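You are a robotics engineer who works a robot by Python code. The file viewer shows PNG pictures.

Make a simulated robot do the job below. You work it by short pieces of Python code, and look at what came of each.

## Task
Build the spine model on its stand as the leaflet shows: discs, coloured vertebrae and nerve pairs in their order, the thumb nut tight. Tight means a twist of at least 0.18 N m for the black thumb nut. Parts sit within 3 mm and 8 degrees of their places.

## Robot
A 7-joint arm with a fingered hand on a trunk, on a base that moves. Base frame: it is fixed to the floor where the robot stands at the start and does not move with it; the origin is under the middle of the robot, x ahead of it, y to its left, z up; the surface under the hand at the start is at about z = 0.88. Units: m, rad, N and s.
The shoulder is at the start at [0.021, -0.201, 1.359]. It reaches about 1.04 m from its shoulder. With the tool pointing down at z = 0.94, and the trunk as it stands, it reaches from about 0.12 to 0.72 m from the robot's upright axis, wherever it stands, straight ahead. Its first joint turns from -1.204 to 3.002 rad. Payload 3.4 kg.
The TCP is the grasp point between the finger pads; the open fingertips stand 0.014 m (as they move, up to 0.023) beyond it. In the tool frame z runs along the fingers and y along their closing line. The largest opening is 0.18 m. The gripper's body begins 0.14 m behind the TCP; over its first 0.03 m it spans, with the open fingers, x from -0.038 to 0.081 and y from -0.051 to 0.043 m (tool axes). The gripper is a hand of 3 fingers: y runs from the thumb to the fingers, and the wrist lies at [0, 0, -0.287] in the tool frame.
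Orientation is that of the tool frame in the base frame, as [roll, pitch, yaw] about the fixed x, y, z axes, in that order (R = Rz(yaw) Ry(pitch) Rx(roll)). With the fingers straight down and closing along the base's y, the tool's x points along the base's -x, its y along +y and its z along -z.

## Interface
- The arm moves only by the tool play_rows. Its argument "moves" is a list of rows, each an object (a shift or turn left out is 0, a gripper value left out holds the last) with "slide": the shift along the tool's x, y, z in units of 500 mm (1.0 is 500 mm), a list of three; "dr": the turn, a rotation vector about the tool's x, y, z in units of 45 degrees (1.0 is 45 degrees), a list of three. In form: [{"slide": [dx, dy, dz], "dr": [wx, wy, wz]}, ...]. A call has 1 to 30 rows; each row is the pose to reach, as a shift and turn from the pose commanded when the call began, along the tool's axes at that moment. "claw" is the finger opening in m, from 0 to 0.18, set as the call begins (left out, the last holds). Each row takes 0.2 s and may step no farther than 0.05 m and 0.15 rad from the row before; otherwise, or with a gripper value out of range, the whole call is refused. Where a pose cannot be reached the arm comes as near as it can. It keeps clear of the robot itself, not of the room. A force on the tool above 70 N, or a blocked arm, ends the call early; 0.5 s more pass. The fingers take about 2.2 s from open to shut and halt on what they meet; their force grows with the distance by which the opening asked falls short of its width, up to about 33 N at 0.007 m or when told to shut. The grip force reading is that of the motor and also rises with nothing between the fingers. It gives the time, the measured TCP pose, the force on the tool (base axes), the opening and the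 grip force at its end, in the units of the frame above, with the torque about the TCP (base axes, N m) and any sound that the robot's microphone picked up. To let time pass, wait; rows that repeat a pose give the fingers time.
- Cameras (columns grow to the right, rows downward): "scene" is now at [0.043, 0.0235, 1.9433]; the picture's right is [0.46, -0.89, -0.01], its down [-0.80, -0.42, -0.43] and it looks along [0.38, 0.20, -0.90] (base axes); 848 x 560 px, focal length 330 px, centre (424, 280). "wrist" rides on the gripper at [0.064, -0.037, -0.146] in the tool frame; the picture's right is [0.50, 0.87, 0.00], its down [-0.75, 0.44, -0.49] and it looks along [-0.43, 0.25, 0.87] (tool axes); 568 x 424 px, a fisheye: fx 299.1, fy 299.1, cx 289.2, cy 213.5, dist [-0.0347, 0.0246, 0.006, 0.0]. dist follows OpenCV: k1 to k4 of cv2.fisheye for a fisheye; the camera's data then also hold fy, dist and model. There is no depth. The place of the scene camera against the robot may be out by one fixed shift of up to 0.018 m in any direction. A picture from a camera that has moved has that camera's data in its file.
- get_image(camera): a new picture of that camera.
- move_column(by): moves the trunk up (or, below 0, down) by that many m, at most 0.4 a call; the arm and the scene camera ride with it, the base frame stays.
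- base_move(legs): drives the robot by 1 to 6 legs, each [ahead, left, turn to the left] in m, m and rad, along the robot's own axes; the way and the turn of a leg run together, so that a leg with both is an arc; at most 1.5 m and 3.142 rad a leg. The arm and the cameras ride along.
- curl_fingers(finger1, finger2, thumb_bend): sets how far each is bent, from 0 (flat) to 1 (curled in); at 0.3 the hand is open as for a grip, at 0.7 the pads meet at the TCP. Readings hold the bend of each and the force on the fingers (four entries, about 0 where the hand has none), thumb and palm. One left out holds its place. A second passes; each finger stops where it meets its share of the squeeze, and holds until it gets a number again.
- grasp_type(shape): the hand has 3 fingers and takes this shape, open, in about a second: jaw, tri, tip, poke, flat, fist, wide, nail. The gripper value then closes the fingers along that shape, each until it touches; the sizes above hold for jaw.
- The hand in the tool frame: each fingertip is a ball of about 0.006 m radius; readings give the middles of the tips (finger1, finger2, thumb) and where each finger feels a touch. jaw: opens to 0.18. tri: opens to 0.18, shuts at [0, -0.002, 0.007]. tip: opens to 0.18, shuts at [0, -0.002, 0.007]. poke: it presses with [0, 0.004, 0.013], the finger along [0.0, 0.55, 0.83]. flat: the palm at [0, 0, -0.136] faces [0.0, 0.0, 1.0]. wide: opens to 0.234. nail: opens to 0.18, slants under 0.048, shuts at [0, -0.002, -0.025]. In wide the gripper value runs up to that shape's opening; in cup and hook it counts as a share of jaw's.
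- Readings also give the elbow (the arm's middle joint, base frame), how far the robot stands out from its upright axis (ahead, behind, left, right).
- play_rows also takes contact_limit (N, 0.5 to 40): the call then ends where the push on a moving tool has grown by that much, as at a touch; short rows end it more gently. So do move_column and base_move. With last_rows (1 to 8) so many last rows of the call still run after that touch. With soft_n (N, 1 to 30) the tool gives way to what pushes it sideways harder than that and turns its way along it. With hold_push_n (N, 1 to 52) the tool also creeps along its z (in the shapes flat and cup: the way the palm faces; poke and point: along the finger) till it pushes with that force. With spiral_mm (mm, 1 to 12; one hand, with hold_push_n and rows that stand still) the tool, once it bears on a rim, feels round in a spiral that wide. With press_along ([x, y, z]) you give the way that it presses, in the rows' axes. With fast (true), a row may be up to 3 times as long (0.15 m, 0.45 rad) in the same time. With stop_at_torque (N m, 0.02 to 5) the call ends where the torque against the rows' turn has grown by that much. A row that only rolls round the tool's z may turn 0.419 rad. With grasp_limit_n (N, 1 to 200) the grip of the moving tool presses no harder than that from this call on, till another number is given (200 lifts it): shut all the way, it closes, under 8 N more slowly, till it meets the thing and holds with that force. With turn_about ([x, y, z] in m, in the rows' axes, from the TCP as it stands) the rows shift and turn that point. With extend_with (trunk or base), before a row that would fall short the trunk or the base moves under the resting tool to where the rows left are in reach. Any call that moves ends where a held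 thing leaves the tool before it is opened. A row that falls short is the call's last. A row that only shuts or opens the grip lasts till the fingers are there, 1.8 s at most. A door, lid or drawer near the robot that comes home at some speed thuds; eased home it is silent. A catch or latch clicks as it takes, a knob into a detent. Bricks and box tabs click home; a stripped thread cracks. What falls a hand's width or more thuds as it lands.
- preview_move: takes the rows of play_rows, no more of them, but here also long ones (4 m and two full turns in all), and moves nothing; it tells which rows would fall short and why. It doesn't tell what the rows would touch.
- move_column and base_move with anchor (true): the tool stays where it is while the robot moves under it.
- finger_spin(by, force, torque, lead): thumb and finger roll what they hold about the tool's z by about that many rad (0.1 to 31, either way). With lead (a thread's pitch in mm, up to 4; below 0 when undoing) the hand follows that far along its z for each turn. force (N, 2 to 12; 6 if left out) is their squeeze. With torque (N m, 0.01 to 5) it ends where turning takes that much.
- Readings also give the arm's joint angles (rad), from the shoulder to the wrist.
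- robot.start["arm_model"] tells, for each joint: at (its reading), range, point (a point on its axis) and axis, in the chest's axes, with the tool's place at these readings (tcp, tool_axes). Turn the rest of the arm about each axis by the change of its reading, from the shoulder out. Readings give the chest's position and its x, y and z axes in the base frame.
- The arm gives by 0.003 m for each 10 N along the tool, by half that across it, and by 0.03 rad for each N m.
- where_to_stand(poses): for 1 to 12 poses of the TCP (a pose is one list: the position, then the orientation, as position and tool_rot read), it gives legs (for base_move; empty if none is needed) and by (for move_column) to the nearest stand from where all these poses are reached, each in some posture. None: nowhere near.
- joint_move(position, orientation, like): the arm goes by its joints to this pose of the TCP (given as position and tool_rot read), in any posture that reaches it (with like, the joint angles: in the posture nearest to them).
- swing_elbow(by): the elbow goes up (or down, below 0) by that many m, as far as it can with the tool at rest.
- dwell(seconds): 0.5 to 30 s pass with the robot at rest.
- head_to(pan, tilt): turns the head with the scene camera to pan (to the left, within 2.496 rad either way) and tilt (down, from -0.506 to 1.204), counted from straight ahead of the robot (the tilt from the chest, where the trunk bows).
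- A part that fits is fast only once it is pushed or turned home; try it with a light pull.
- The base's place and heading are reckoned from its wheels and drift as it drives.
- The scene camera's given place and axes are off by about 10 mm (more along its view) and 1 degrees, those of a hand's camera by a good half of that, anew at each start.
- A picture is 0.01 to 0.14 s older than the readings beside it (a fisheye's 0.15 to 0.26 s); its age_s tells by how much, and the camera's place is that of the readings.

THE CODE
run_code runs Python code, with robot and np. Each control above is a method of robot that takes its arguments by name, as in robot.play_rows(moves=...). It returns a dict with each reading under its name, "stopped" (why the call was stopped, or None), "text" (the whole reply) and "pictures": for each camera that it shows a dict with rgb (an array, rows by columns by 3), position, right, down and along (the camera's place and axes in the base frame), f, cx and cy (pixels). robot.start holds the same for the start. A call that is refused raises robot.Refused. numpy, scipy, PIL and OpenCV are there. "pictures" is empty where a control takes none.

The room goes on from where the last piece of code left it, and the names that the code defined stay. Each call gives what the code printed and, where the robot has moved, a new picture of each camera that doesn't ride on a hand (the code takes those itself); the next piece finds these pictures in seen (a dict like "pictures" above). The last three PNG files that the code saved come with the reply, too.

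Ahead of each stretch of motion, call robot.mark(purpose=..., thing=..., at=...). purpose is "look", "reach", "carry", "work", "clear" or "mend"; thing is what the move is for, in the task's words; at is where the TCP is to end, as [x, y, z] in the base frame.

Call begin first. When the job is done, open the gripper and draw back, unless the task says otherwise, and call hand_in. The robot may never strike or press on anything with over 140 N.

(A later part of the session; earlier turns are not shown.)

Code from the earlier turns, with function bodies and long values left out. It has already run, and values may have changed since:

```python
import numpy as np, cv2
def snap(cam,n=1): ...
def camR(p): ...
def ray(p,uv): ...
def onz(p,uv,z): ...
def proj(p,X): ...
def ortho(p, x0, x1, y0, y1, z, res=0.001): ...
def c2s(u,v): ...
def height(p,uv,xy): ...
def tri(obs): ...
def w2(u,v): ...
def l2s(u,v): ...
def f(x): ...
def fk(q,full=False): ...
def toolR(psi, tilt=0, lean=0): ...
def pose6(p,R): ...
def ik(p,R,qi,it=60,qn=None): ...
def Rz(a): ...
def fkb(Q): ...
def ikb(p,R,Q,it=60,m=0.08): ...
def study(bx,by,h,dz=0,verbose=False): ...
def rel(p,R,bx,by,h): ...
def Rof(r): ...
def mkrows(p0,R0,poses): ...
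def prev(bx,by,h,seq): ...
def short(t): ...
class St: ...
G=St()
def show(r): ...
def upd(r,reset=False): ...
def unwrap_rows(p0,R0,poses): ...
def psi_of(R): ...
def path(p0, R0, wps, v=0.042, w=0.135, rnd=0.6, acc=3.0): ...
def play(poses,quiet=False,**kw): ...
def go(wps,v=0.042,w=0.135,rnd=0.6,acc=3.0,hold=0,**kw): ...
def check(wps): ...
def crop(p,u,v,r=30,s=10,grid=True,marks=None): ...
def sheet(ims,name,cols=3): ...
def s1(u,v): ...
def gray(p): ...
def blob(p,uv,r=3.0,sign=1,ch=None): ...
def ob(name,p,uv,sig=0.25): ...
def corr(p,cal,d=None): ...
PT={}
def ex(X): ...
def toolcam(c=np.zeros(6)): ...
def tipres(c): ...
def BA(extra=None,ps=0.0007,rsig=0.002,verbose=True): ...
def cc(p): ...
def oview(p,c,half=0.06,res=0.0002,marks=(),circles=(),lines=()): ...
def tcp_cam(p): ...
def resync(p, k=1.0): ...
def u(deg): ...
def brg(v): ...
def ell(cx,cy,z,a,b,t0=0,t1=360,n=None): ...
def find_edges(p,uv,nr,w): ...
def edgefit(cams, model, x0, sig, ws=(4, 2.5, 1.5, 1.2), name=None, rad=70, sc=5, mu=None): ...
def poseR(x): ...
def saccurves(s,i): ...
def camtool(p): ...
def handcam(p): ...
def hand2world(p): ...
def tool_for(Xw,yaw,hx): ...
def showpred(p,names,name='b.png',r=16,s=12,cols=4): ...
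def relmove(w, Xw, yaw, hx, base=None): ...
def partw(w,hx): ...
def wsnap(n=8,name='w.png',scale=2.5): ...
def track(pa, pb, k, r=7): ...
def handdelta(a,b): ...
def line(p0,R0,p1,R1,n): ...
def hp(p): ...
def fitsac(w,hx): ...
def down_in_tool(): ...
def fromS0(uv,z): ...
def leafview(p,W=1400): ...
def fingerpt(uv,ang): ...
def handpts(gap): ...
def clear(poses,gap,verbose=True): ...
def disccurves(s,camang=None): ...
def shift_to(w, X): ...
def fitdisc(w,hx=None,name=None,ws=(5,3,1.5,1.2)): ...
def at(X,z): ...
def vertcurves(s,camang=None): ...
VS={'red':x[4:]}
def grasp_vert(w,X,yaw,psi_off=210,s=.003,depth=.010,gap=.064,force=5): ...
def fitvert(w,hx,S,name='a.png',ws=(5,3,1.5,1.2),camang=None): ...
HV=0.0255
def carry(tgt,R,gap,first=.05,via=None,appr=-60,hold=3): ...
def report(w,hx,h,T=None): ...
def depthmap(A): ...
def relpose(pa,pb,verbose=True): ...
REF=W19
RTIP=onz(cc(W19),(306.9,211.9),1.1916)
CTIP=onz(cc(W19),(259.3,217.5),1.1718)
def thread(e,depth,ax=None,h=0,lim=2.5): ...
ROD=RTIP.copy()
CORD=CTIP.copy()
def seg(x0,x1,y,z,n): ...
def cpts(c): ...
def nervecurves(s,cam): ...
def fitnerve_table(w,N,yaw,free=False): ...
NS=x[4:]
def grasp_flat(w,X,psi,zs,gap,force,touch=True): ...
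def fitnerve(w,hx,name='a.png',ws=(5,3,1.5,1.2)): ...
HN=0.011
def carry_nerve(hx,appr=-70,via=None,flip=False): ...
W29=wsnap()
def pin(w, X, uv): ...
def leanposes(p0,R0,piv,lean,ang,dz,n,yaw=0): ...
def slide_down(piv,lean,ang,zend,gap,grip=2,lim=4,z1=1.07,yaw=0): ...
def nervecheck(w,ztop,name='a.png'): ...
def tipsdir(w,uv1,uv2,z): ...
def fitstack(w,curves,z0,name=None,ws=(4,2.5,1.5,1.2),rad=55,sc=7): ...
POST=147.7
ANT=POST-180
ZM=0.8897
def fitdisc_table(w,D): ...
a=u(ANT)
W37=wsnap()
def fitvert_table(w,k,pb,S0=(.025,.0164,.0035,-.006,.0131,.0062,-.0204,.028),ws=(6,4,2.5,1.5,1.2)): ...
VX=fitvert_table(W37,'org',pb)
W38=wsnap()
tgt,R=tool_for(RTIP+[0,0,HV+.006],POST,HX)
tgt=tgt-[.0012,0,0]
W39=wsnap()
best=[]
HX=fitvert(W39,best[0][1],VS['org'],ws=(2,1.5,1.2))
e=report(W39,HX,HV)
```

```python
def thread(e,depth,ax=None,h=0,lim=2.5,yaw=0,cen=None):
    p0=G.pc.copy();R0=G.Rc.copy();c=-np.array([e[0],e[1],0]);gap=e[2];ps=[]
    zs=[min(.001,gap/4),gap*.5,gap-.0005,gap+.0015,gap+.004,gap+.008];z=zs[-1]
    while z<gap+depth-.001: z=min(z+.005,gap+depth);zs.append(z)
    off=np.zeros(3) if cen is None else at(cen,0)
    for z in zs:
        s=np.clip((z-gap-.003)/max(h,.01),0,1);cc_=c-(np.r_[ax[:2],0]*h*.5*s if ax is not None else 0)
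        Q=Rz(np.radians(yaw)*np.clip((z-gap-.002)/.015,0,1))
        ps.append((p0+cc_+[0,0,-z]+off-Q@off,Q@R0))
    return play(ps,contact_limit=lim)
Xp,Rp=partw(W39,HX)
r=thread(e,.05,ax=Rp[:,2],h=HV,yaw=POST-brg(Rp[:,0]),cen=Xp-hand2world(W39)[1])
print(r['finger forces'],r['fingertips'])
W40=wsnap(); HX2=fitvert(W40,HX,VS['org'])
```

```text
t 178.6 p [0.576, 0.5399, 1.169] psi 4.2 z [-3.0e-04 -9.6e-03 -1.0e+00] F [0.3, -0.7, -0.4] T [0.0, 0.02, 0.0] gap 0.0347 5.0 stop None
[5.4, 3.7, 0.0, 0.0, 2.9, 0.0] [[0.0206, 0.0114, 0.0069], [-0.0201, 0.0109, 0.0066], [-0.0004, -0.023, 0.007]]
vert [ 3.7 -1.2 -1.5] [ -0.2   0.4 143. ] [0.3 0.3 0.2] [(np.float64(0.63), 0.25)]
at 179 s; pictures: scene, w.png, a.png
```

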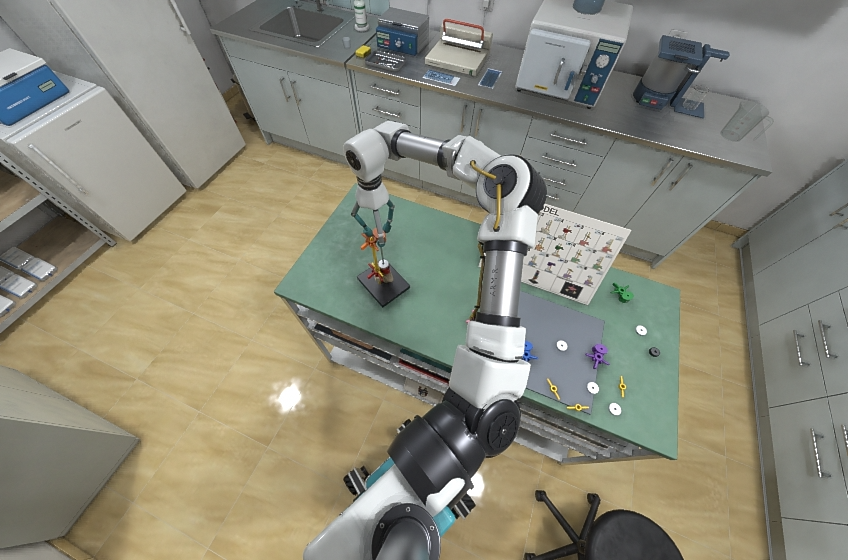

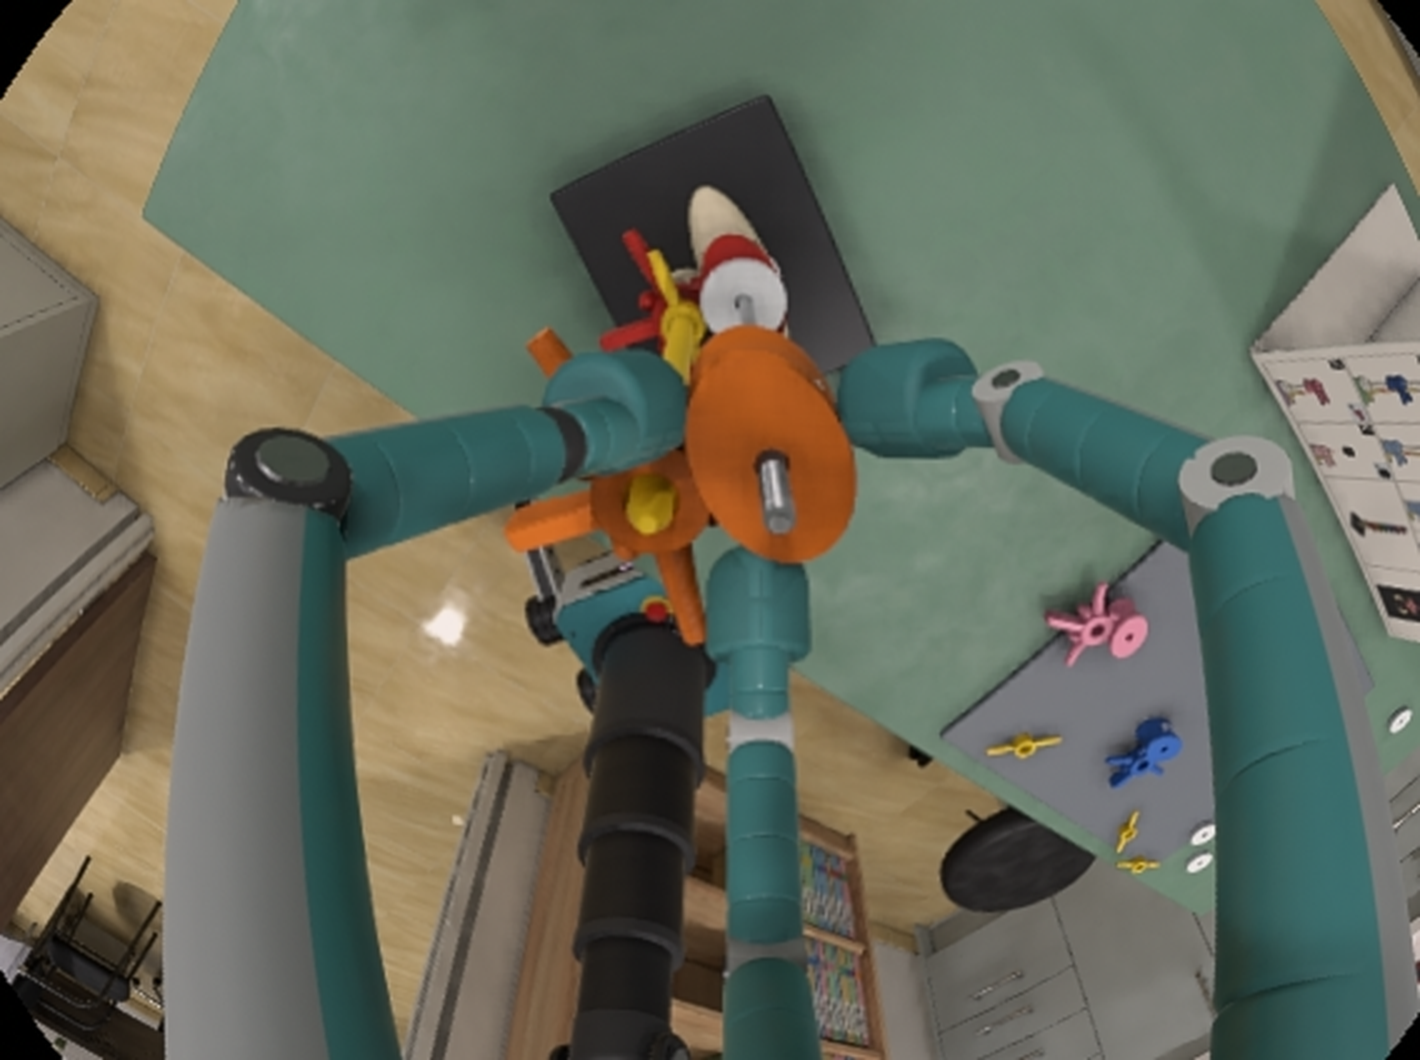

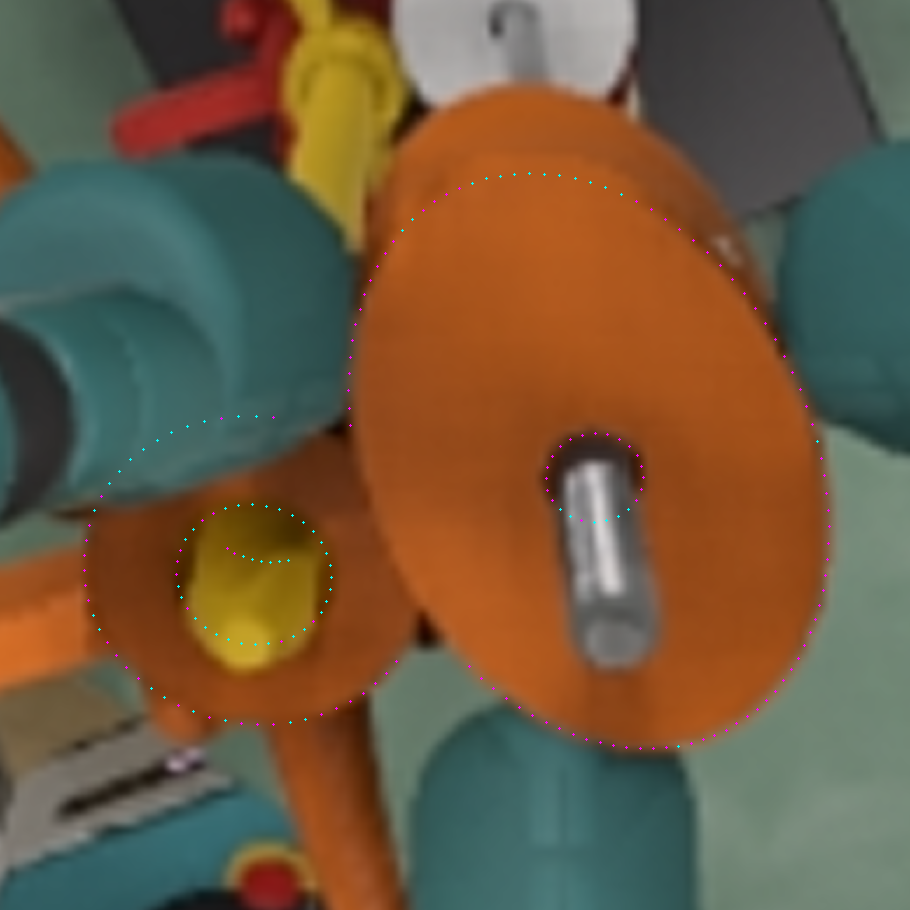

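```python
def slide2(piv,lean,ang,zend,gap,grip=2.5,lim=4,za=1.095,z1=1.062,n=7):
    p0=G.pc.copy();R0=G.Rc.copy();k=max(1,int(np.ceil((p0[2]-za)/.015)))
    ps=[(p0+[0,0,(za-p0[2])*(i+1)/k],R0) for i in range(k)]
    ps+=leanposes(ps[-1][0],R0,piv,lean,ang,z1-za,n);pe,Re=ps[-1];D=pe[2]-zend
    zs=list(np.arange(.008,D-.012,.008))+[z for z in (D-.009,D-.006,D-.003,D) if z>0]
    ps+=[(pe-[0,0,z],Re) for z in zs]
    c=clear(ps,gap);t=check([ps[k-1],ps[k+n-1],ps[-1]]);print(t);assert t.startswith('every')
    r=play(ps,contact_limit=lim,grasp_limit_n=grip);print(r['finger forces'],r['fingertips']);return r
r=slide2([.0037,.0012,.007],ANT,21,1.029,.035)
W41=wsnap()
```

```text
clear {'rod': 0.003, 'cord': 0.009, 'leaf': 0.321, 'table': 0.126}
every row is in reach
time_s: 185.2
position: [0.5797, 0.5376, 1.0356]
tool_rot: [-2.924, 0.292, 0.106]
ft_force: [1.6, -1.4, 1.4]
wrist_torque: [-0.01, -0.1, 0.02]
finger_gap: 0.037
finger_force: 2.8
shape: jaw
bend: [0.61, 0.62, 0.62]
finger forces: [3.8, 1.7, 0.0, 0.0, 1.6, 0.0]
fingertips: [[0.0226, 0.013, 0.0071], [-0.0207, 0.0134, 0.0066], [-0.0006, -0.0239, 0.0071]]
touch: [[0.0184, 0.0113, 0.009], [-0.0164, 0.012, 0.0063], [0.0026, -0.0201, 0.0077]]
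joint angles: [-1.047, 2.229, 0.391, 1.234, -0.541, 1.084, -0.883]
elbow: [0.5027, 0.1966, 1.45]
joints allow a turn about the tool's z of: [4.189, -2.094]
trunk travel left (down, up): [-0.463, 0.079]
robot x, y, heading: [-0.0567, 0.2534, 1.008]
stands out: [0.673, 0.284, 0.259, 0.607]
chest position: [-0.0432, 0.2506, 1.3577]
chest axes: [[0.5309, 0.8474, -0.0059], [-0.8474, 0.5309, 0.0062], [0.0084, 0.0018, 1.0]]
head pan, tilt: [-0.719, 1.051]
stopped in row 18: the force on the tool changed by as much as was asked; the commanded pose now lies on the row's line, as far along as the tool got
t 185.2 p [0.5797, 0.5376, 1.0356] psi 6.1 z [-0.3023  0.1849 -0.9351] F [1.6, -1.4, 1.4] T [-0.01, -0.1, 0.02] gap 0.037 2.8 stop stopped in row 18: the force on the tool changed by as much as was asked; the commanded pose now lies on the row's line, as far along as the tool got
[3.8, 1.7, 0.0, 0.0, 1.6, 0.0] [[0.0226, 0.013, 0.0071], [-0.0207, 0.0134, 0.0066], [-0.0006, -0.0239, 0.0071]]
at 185 s; pictures: scene, w.png
```

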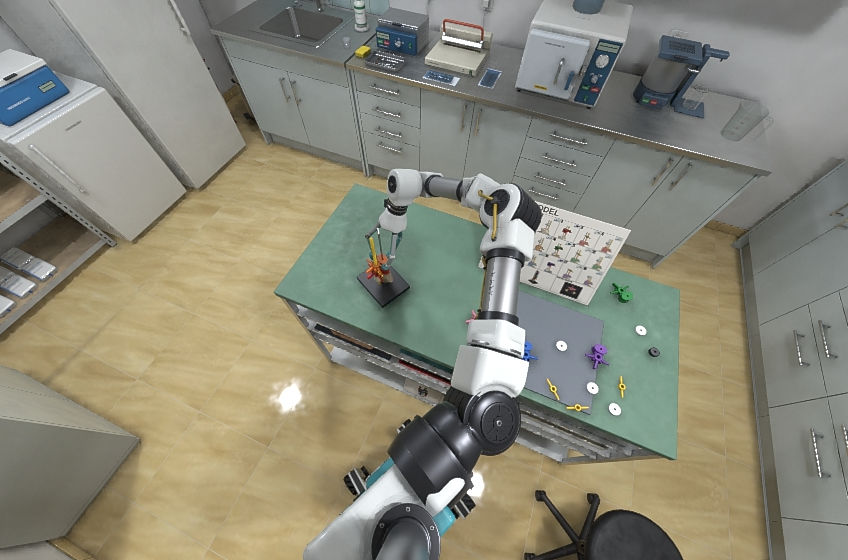

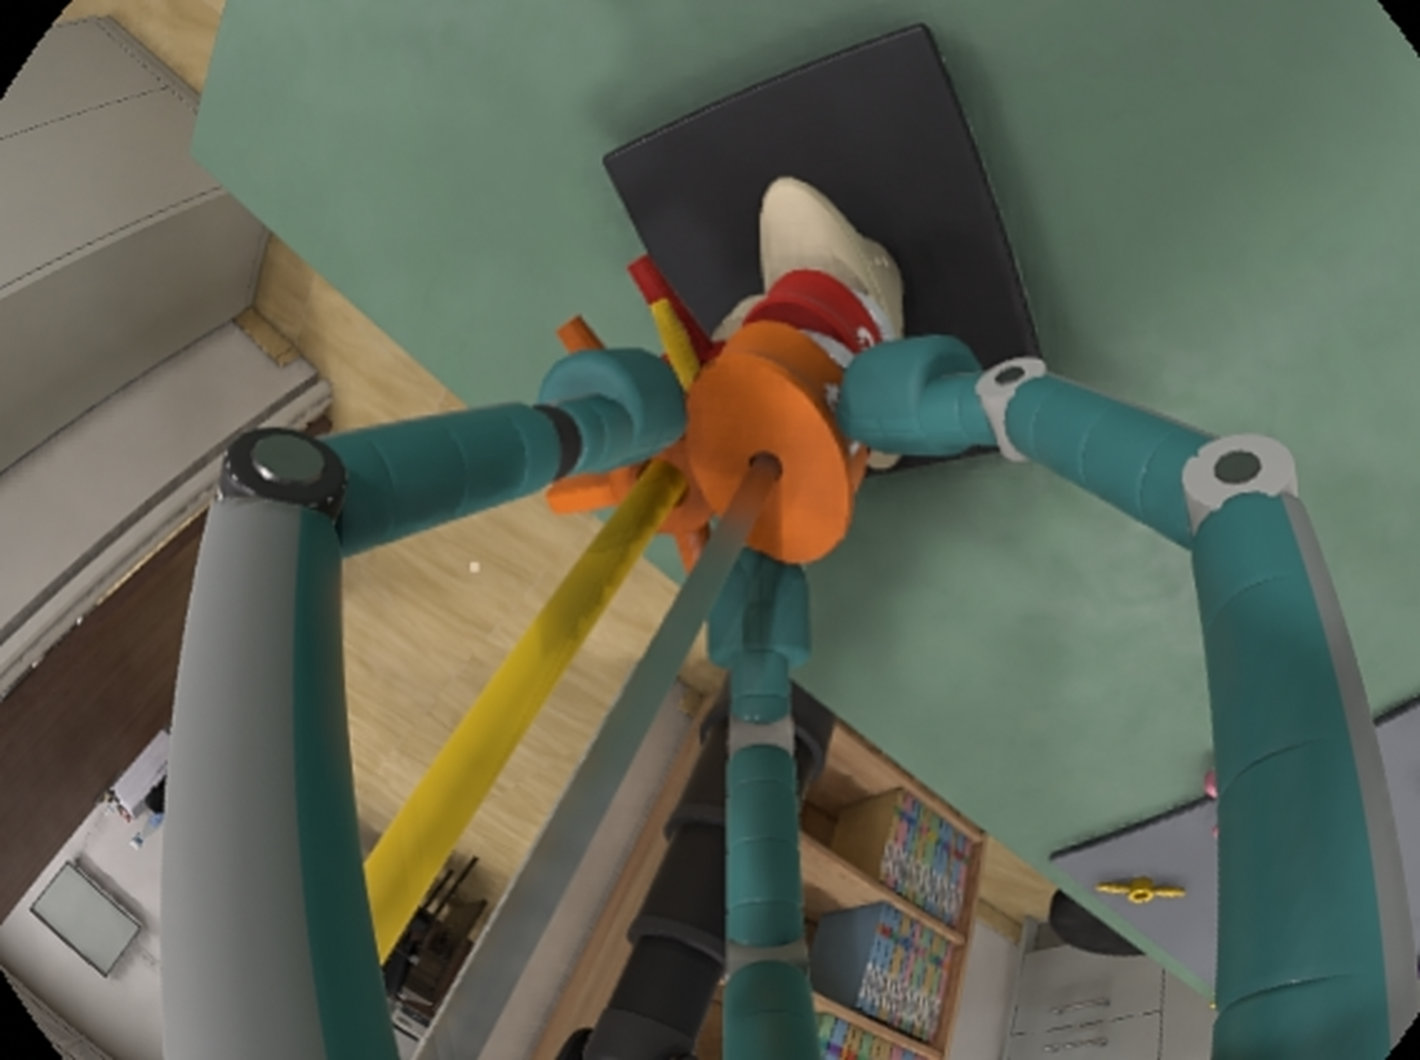

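```python
p0=G.pc.copy();R0=G.Rc.copy()
N=PT['n2'];Rg=toolR(318);hov=at(N,.94)
wp=[(p0+[0,0,.018]+.010*a,R0),(p0+[0,0,.035]+.08*a,R0),(np.array([.61,.39,1.06]),toolR(350,8,ANT)),(hov+[0.01,0.015,.025],Rg),(hov,Rg)]
ps=path(p0,R0,wp,rnd=.4);print(len(ps));c=clear(ps,.054);t=check(wp);print(t);assert c>0 and t.startswith('every')
robot.mark(purpose='clear',thing='orange vertebra (L4)',at=[float(v) for v in wp[1][0]])
r=play([(G.pc,G.Rc)]*2,claw=.054); print(r['finger forces'])
robot.mark(purpose='reach',thing='nerve pair 2',at=[float(N[0]),float(N[1]),.903])
r=play(ps+[ps[-1]]*3)
W42=wsnap(); NX=fitnerve_table(W42,at(N,ZM+.0107),-42)
```

```text
16
clear {'rod': 0.01, 'cord': 0.018, 'leaf': 0.216, 'table': 0.045}
every row is in reach
t 186.6 p [0.5779, 0.5376, 1.0354] psi 6.1 z [-0.3035  0.1855 -0.9346] F [1.0, -0.2, 0.4] T [-0.03, -0.01, 0.01] gap 0.0542 0.2 stop None
[0.0, 0.0, 0.1, 0.1, 0.0, 0.1]
t 190.5 p [0.4033, 0.1225, 0.9392] psi 317.9 z [-5.0e-04  3.9e-03 -1.0e+00] F [-1.1, -0.2, -0.1] T [0.02, -0.02, -0.02] gap 0.0542 0.0 stop None
nerve [0.4024 0.1223 0.9005] -49.8 [ 0.0091  0.0057  0.0114 -0.0055  0.0028] [(np.float64(0.98), 0.19)]
at 191 s; pictures: scene, w.png, a.png
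```

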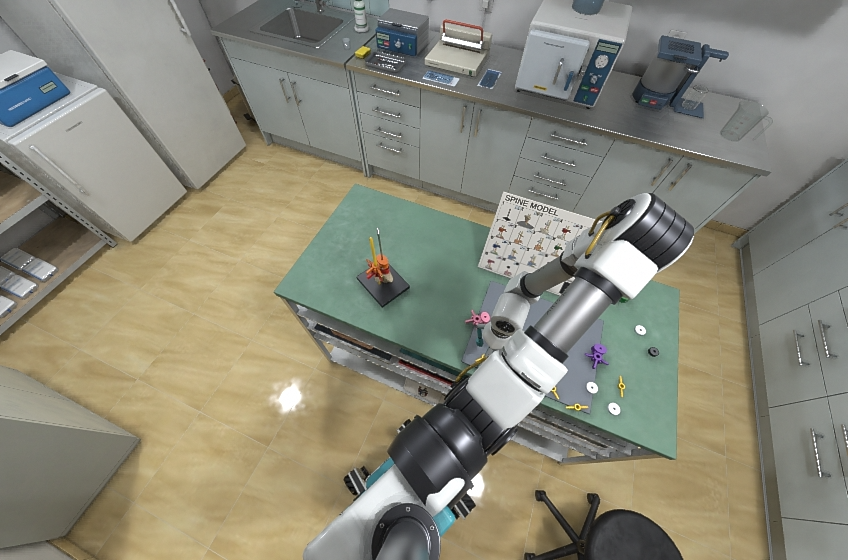

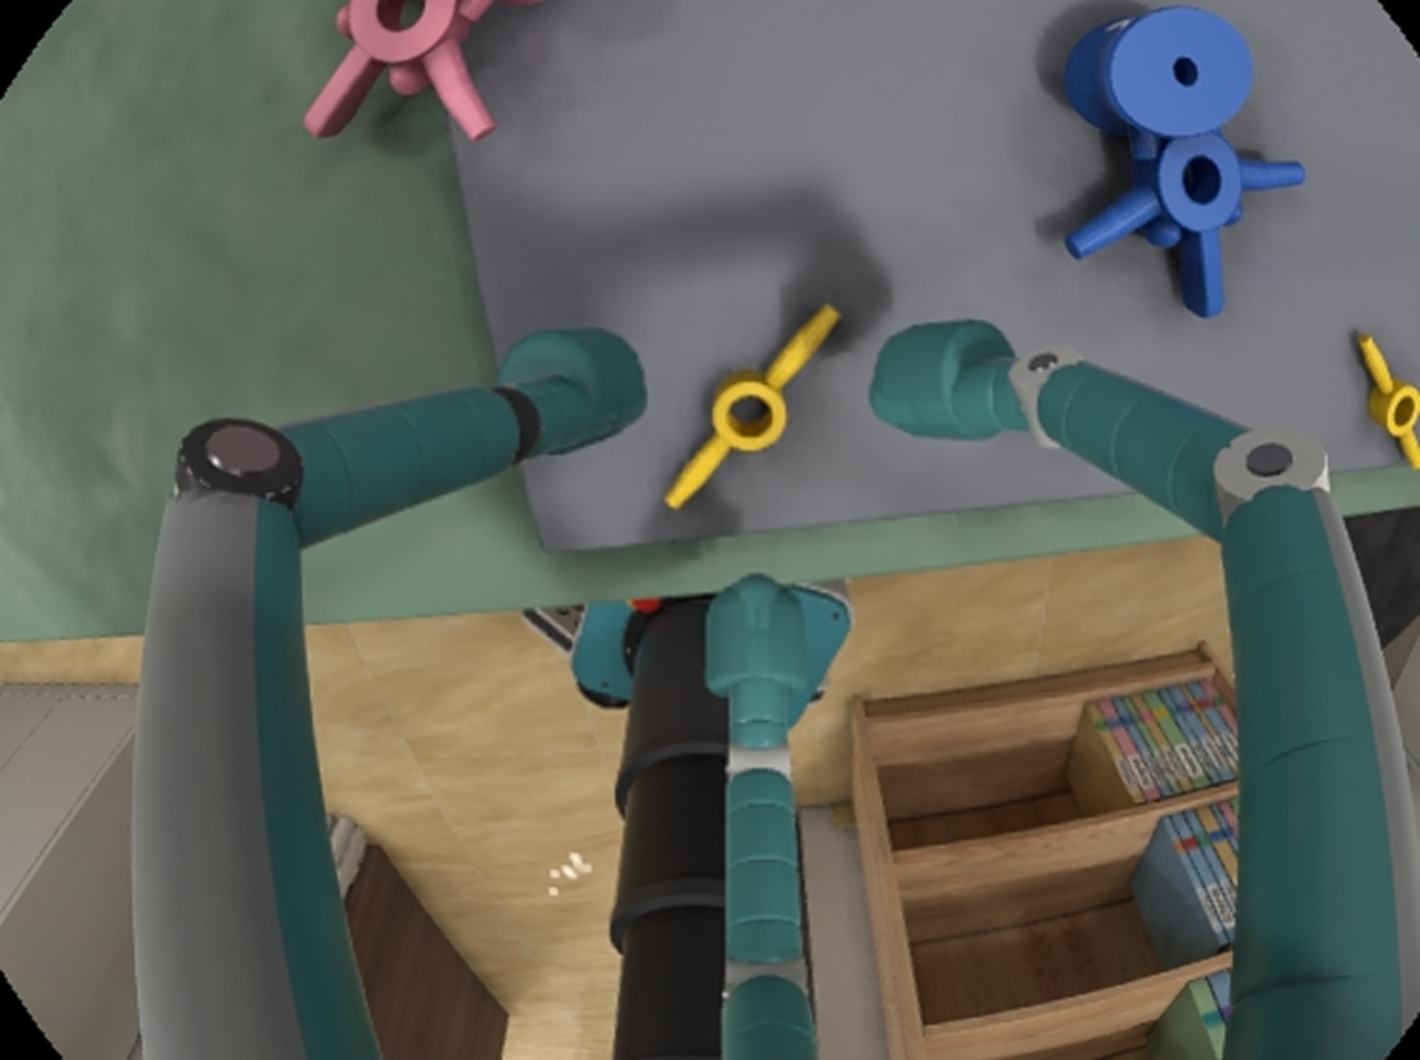

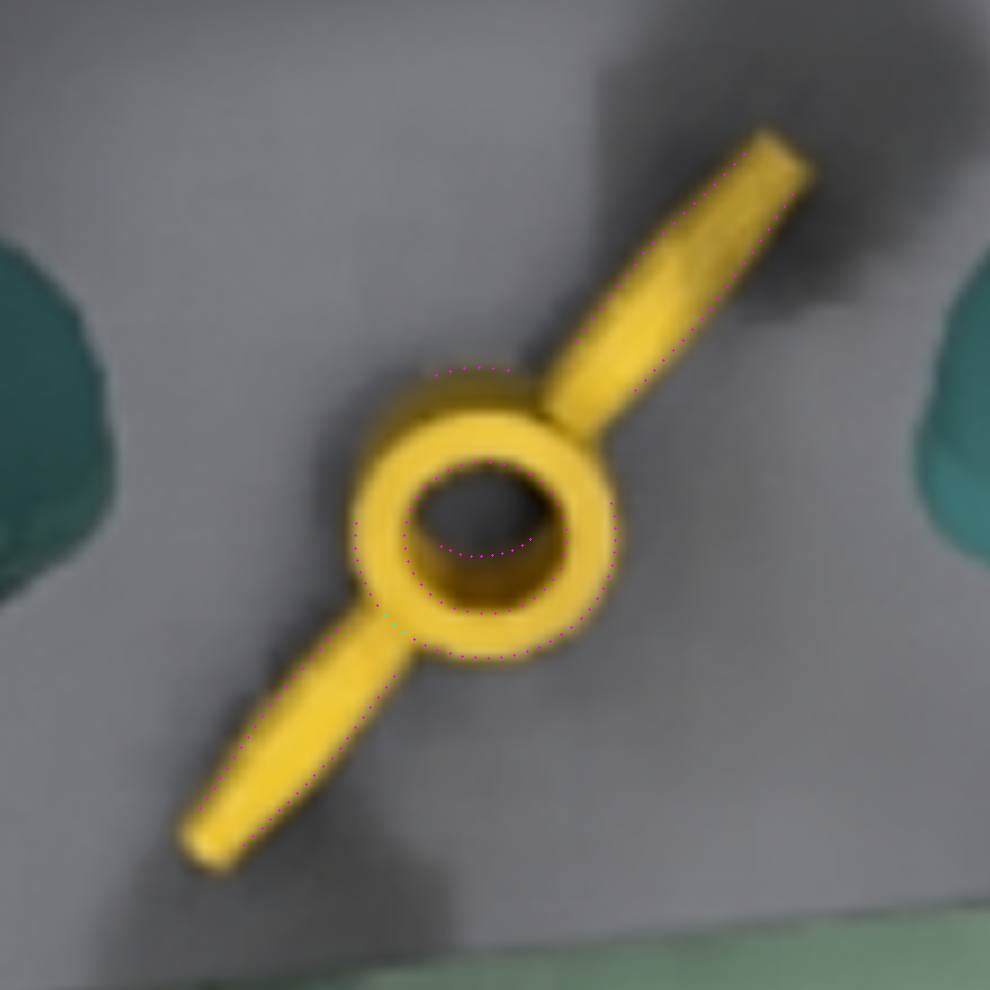

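```python
yaw=np.degrees(NX[3])
r=grasp_flat(W42,NX[:3]-.0005*u(yaw+90),yaw+360,ZM+.0003,.038,3)
W43=wsnap(); HX=fitnerve(W43,np.array([0,0,-.002,0,0,0]))
```

```text
t 192.0 p [0.4011, 0.1229, 0.9021] psi 310.3 z [-0.0012 -0.001  -1.    ] F [0.5, -0.3, 3.4] T [-0.01, 0.04, 0.02] gap 0.0391 0.2 stop None
[0.4, 2.4, 0.0, 0.0, 0.1, 0.0]
t 193.9 p [0.3993, 0.1241, 0.9031] psi 310.2 z [-3.3e-03 -1.0e-04 -1.0e+00] F [-2.6, 0.3, 4.5] T [0.06, 0.11, 0.0] gap 0.0195 0.1 stop None
[0.3, 4.5, 0.0, 0.0, 0.1, 0.0] [[0.0148, 0.008, 0.006], [-0.0142, 0.0078, 0.0085], [0.0004, -0.0162, 0.0066]] [None, [-0.0137, 0.0071, 0.0154], None]
nerve [ 1.5  0.4 -2.5] [0.1 1.2 1.2] [0.5 0.5 0.1] [(np.float64(0.86), 0.19)]
at 194 s; pictures: scene, w.png, a.png
```

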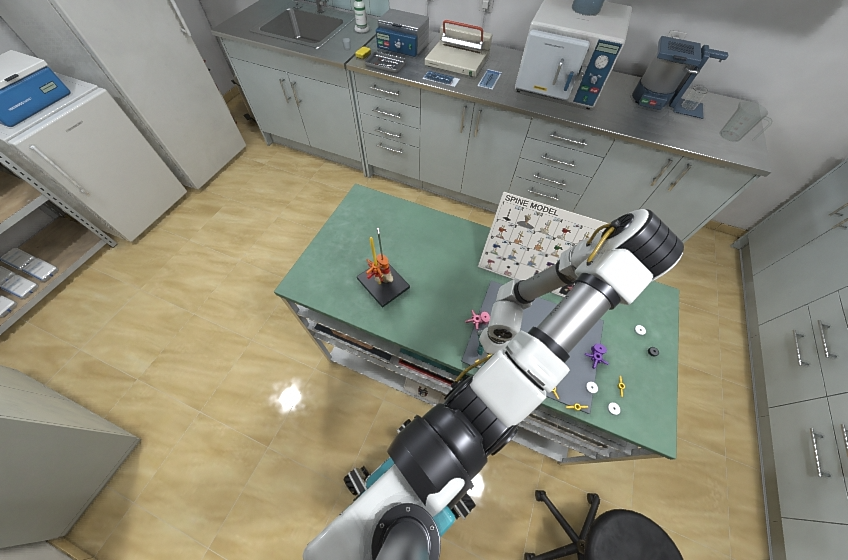

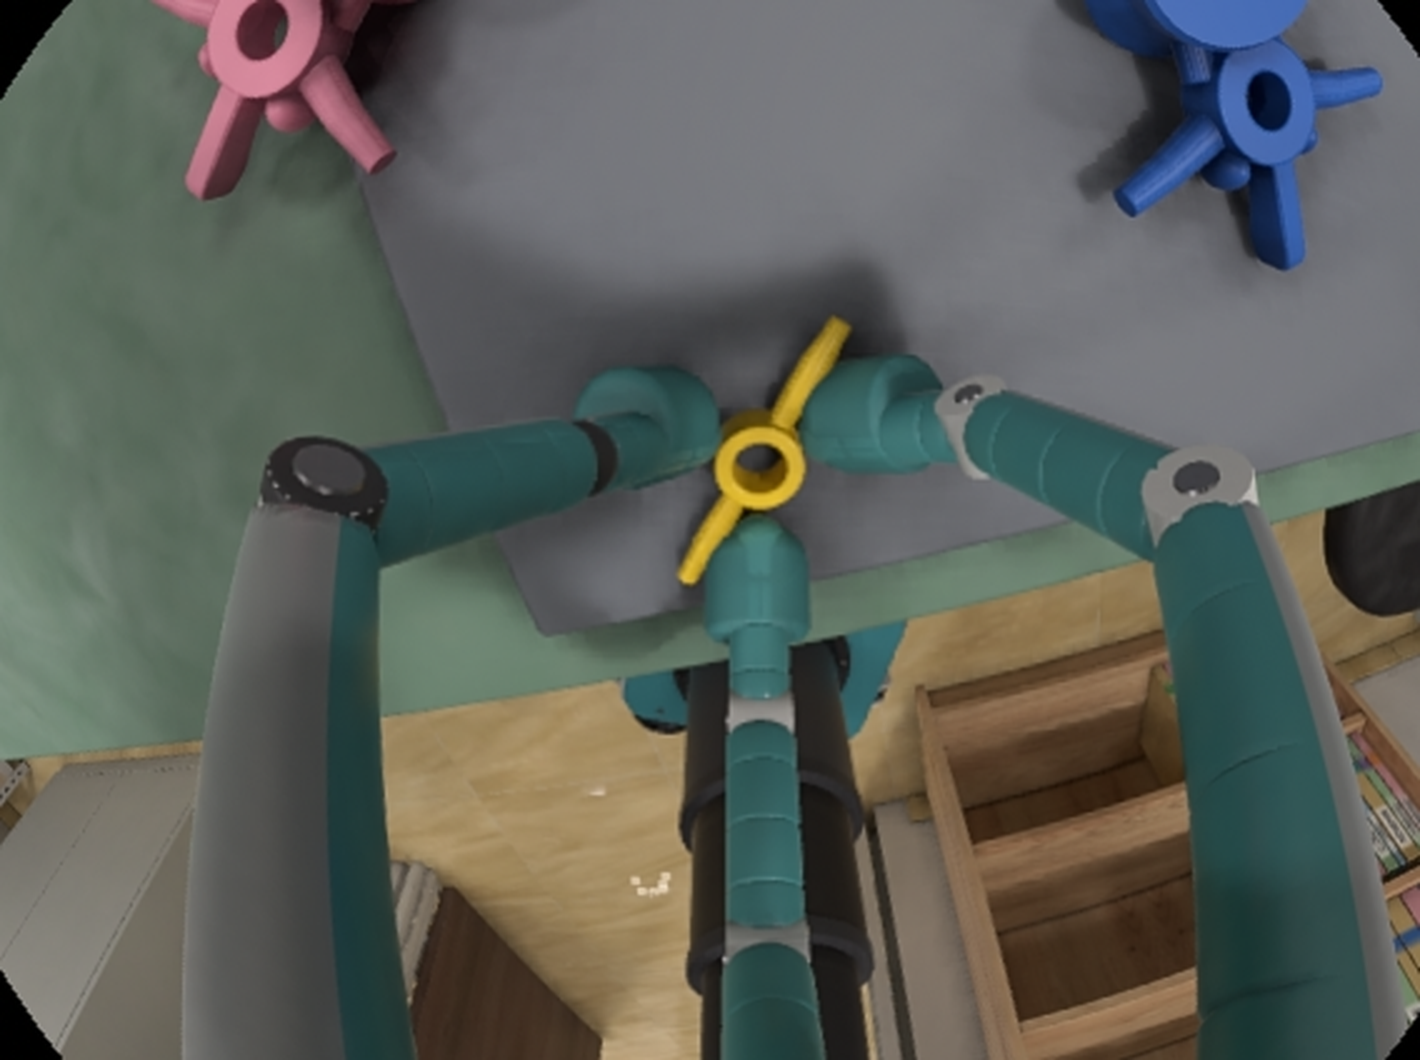

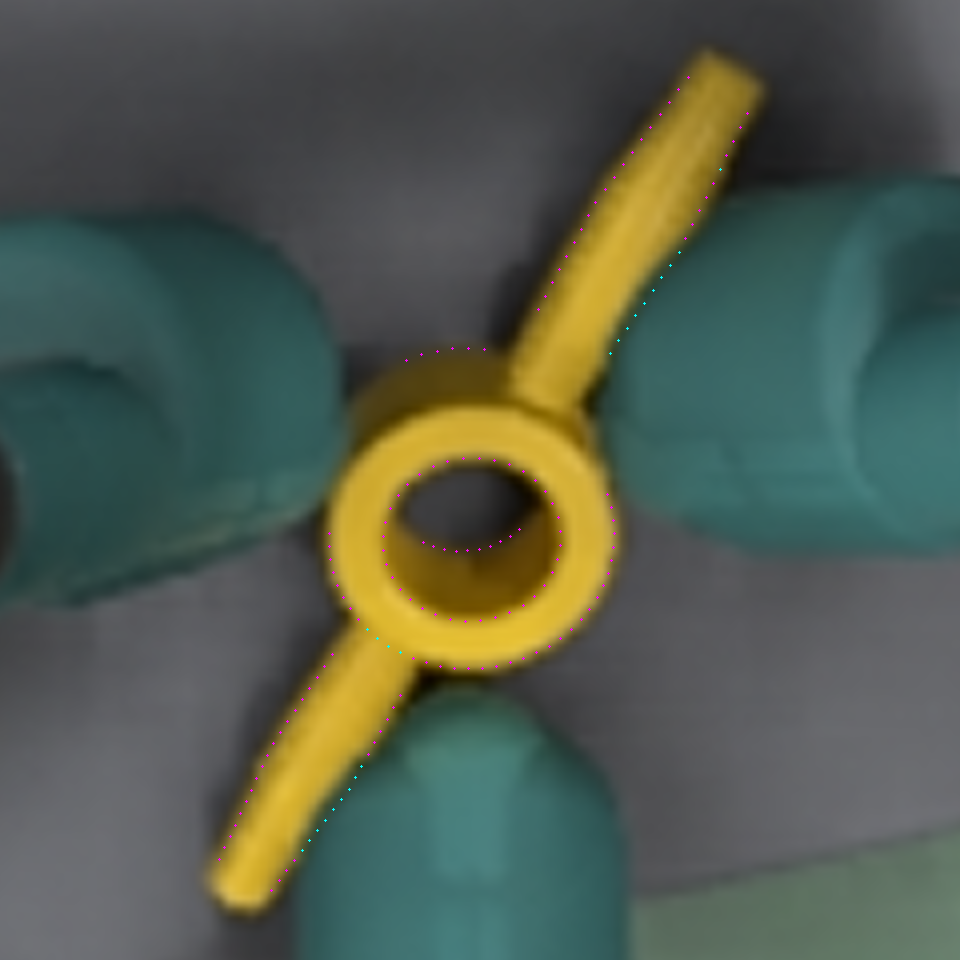

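```python
p=G.pc+[0,0,.0013]
r=play([(p,G.Rc)]*4); print(r['finger forces'],r['fingertips'],r['touch'])
W43=wsnap(); HX=fitnerve(W43,HX)
```

```text
t 195.9 p [0.4001, 0.1231, 0.9023] psi 310.3 z [ 8.0e-04 -1.9e-03 -1.0e+00] F [-0.1, -1.2, 1.3] T [-0.06, -0.04, 0.02] gap 0.0164 2.7 stop None
[3.3, 2.6, 0.1, 0.1, 2.4, 0.0] [[0.0138, 0.0078, 0.0068], [-0.0079, 0.0052, 0.0073], [0.0002, -0.0148, 0.0073]] [[0.0112, 0.0051, 0.0083], [-0.0051, 0.0036, 0.0074], [0.0018, -0.0111, 0.0072]]
nerve [ 1.5  0.2 -8.1] [-14.  19.  -0.] [0.5 0.6 0.2] [(np.float64(0.49), 0.34)]
at 196 s; pictures: scene, w.png, a.png
```

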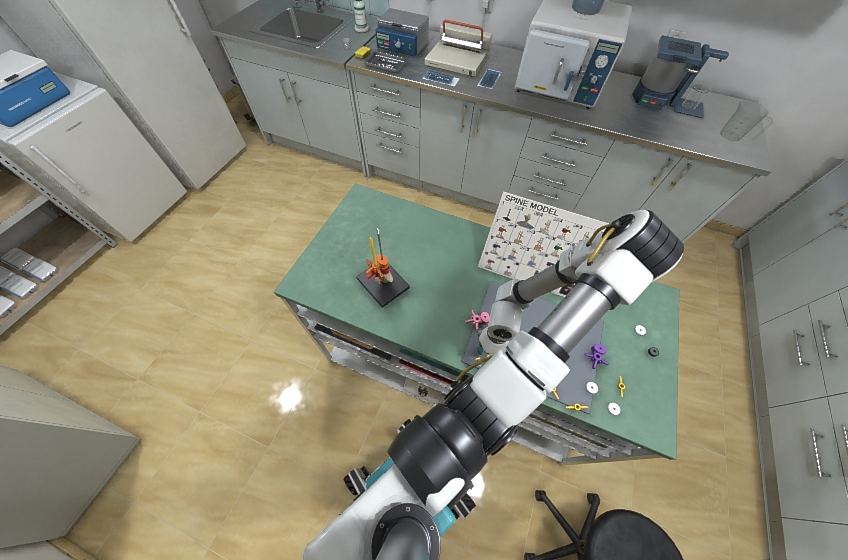

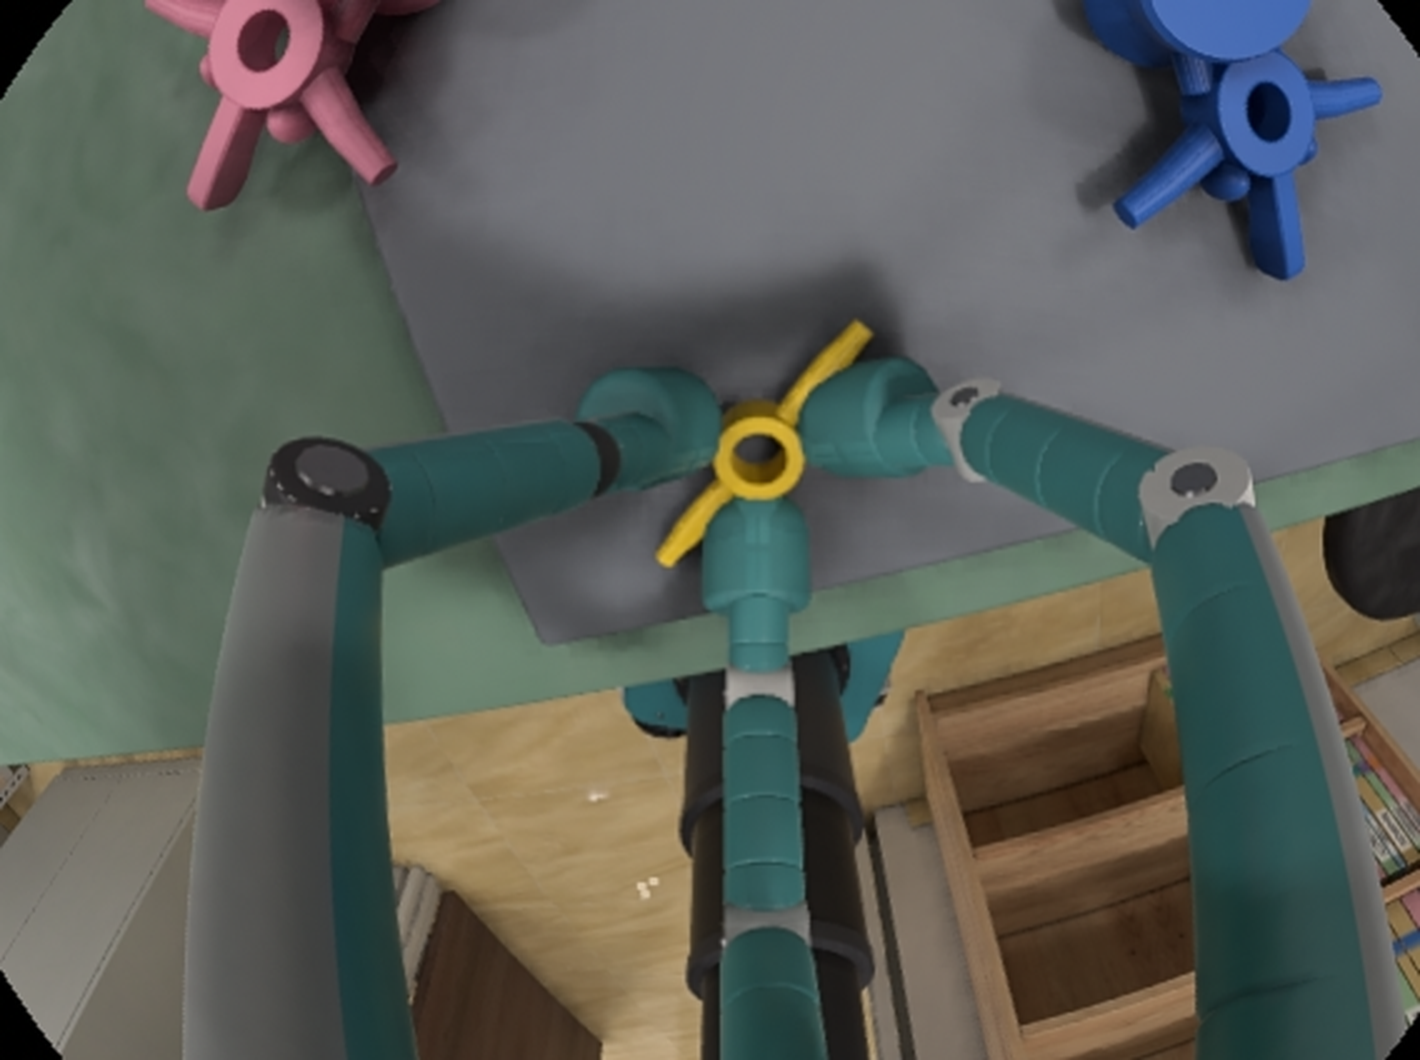

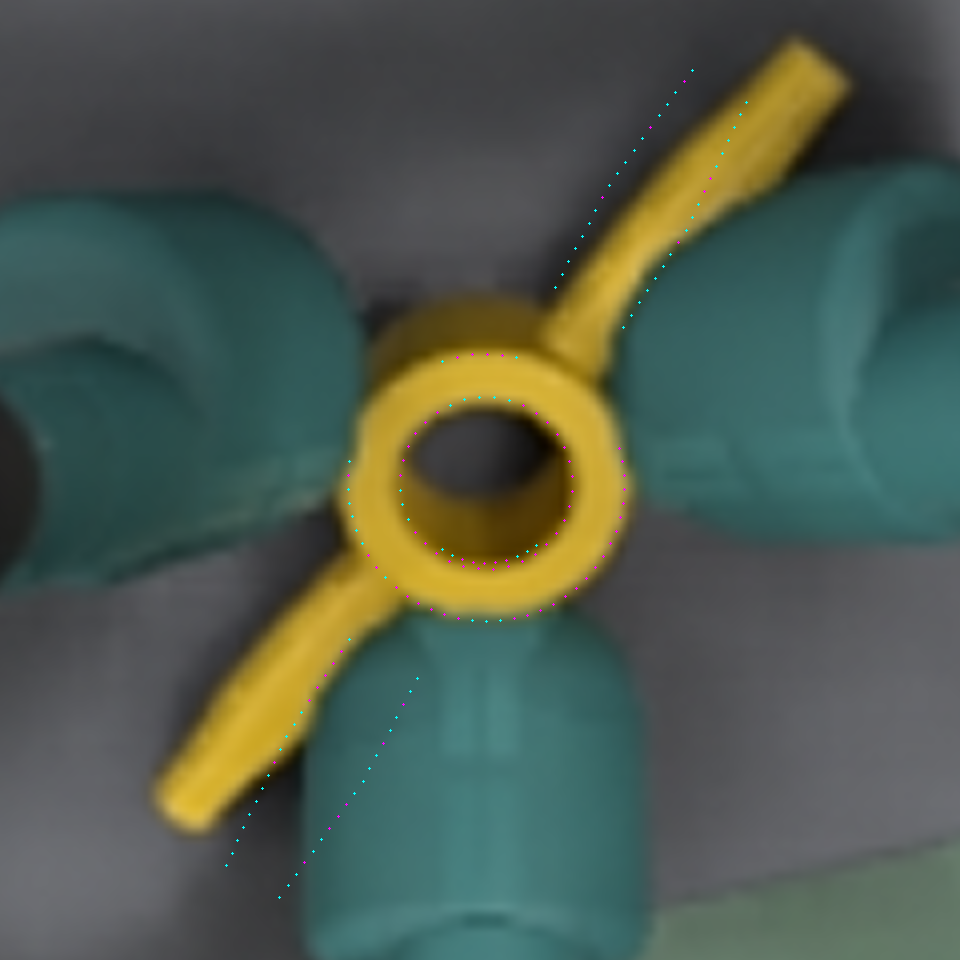

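```python
import io,contextlib
def multi(kind,w,h0,S=None,dy=(0,-7,7,-14,14),dp=((0,0,0),(.003,-.002,0),(0,0,-.004))):
    c=handcam(w);out=[]
    if kind=='n':
        m=lambda x,i:(poseR(x),x[:3],nervecurves(NS,poseR(x).T@(c['position']-x[:3])));sig=[.003,.003,.0015,.08,.08,.08]
    else:
        m=lambda x,i:(poseR(x),x[:3],vertcurves(S,brg(poseR(x).T@(c['position']-x[:3])-[.028,0,0])));sig=[.003]*3+[.06]*3
    for d in dy:
        for q in dp:
            x,sdv,info=edgefit([c],m,np.r_[h0[:3]+q,h0[3:5],h0[5]+np.radians(d)],sig,ws=(5,3,1.5,1.2));out.append((info[0][0],x))
        if max(o[0] for o in out)>.84: break
    x=max(out,key=lambda o:o[0])[1]
    return fitnerve(w,x,ws=(2,1.5,1.2)) if kind=='n' else fitvert(w,x,S,ws=(2,1.5,1.2))
HX=multi('n',W43,np.array([.001,0,-.002,0,0,0]))
```

```text
nerve [ 3.2  1.6 -2.6] [-0.9  1.1 -8.2] [0.5 0.5 0.2] [(np.float64(0.85), 0.19)]
at 196 s; pictures: a.png
```

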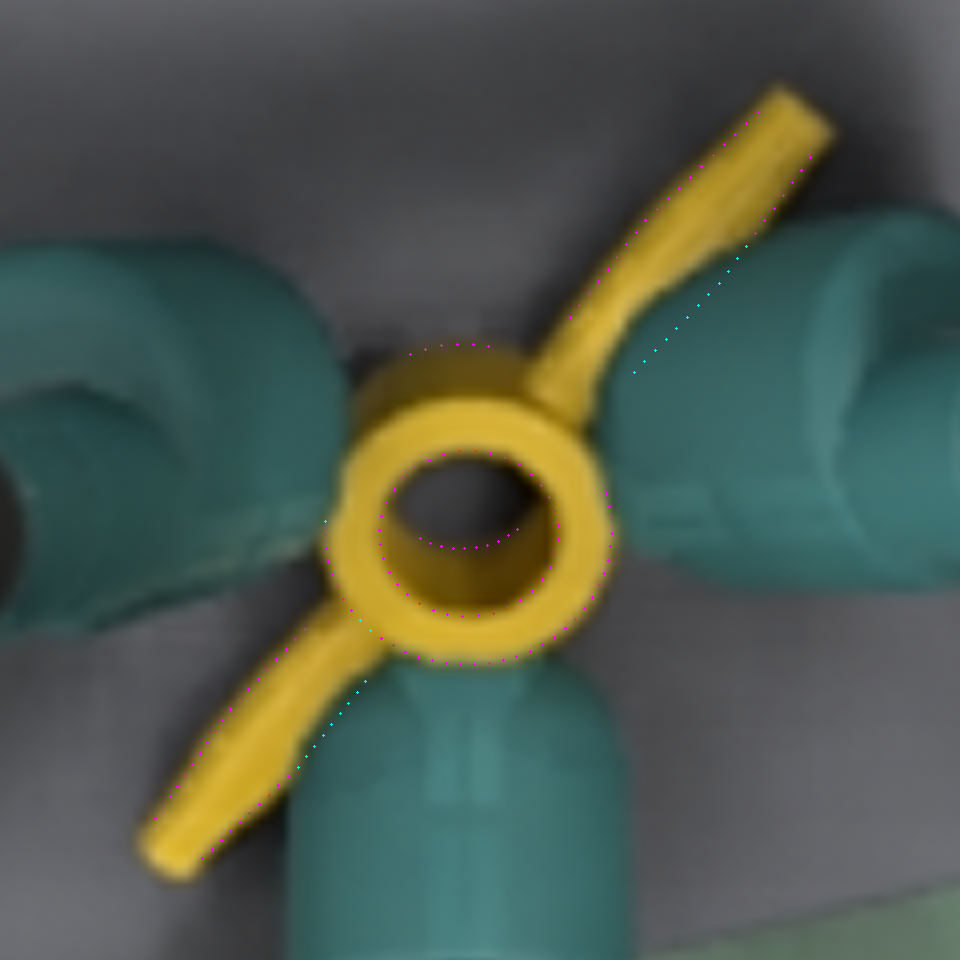

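```python
robot.mark(purpose='carry',thing='nerve pair 2',at=[float(CORD[0]),float(CORD[1]),1.04])
r=carry_nerve(HX,appr=-110)
W44=wsnap(); HX=multi('n',W44,HX); relpose(W29,W44); e=report(W44,HX,HN,CTIP)
showpred(W44,['RT','CT'])
```

```text
clear {'rod': 0.011, 'cord': 0.009, 'leaf': 0.302, 'table': 0.018}
every row is in reach 23
t 202.0 p [0.556, 0.5483, 1.1904] psi 65.9 z [-6.0e-04  2.5e-03 -1.0e+00] F [-0.7, 0.4, 0.3] T [0.02, -0.08, 0.0] gap 0.0154 2.9 stop None
nerve [ 3.9  1.6 -2.5] [-0.6  2.  -7.5] [0.5 0.5 0.2] [(np.float64(0.8), 0.23)]
relpose n 107 90 med 0.41 0.5 d [-0.6 -0.1 -3.2  1.1  0.8 -1.7] sd [0.19 0.13 0.12 0.11 0.13 0.09]
offset [-0.34 -0.34  3.41] axis [0.006 0.036 0.999] yaw 58.2 hand-cmd [-0.6 -0.6 -0.7]
RT [346.8 216.8]; CT [303.2 172.1];
at 202 s; pictures: scene, w.png, a.png, b.png
```

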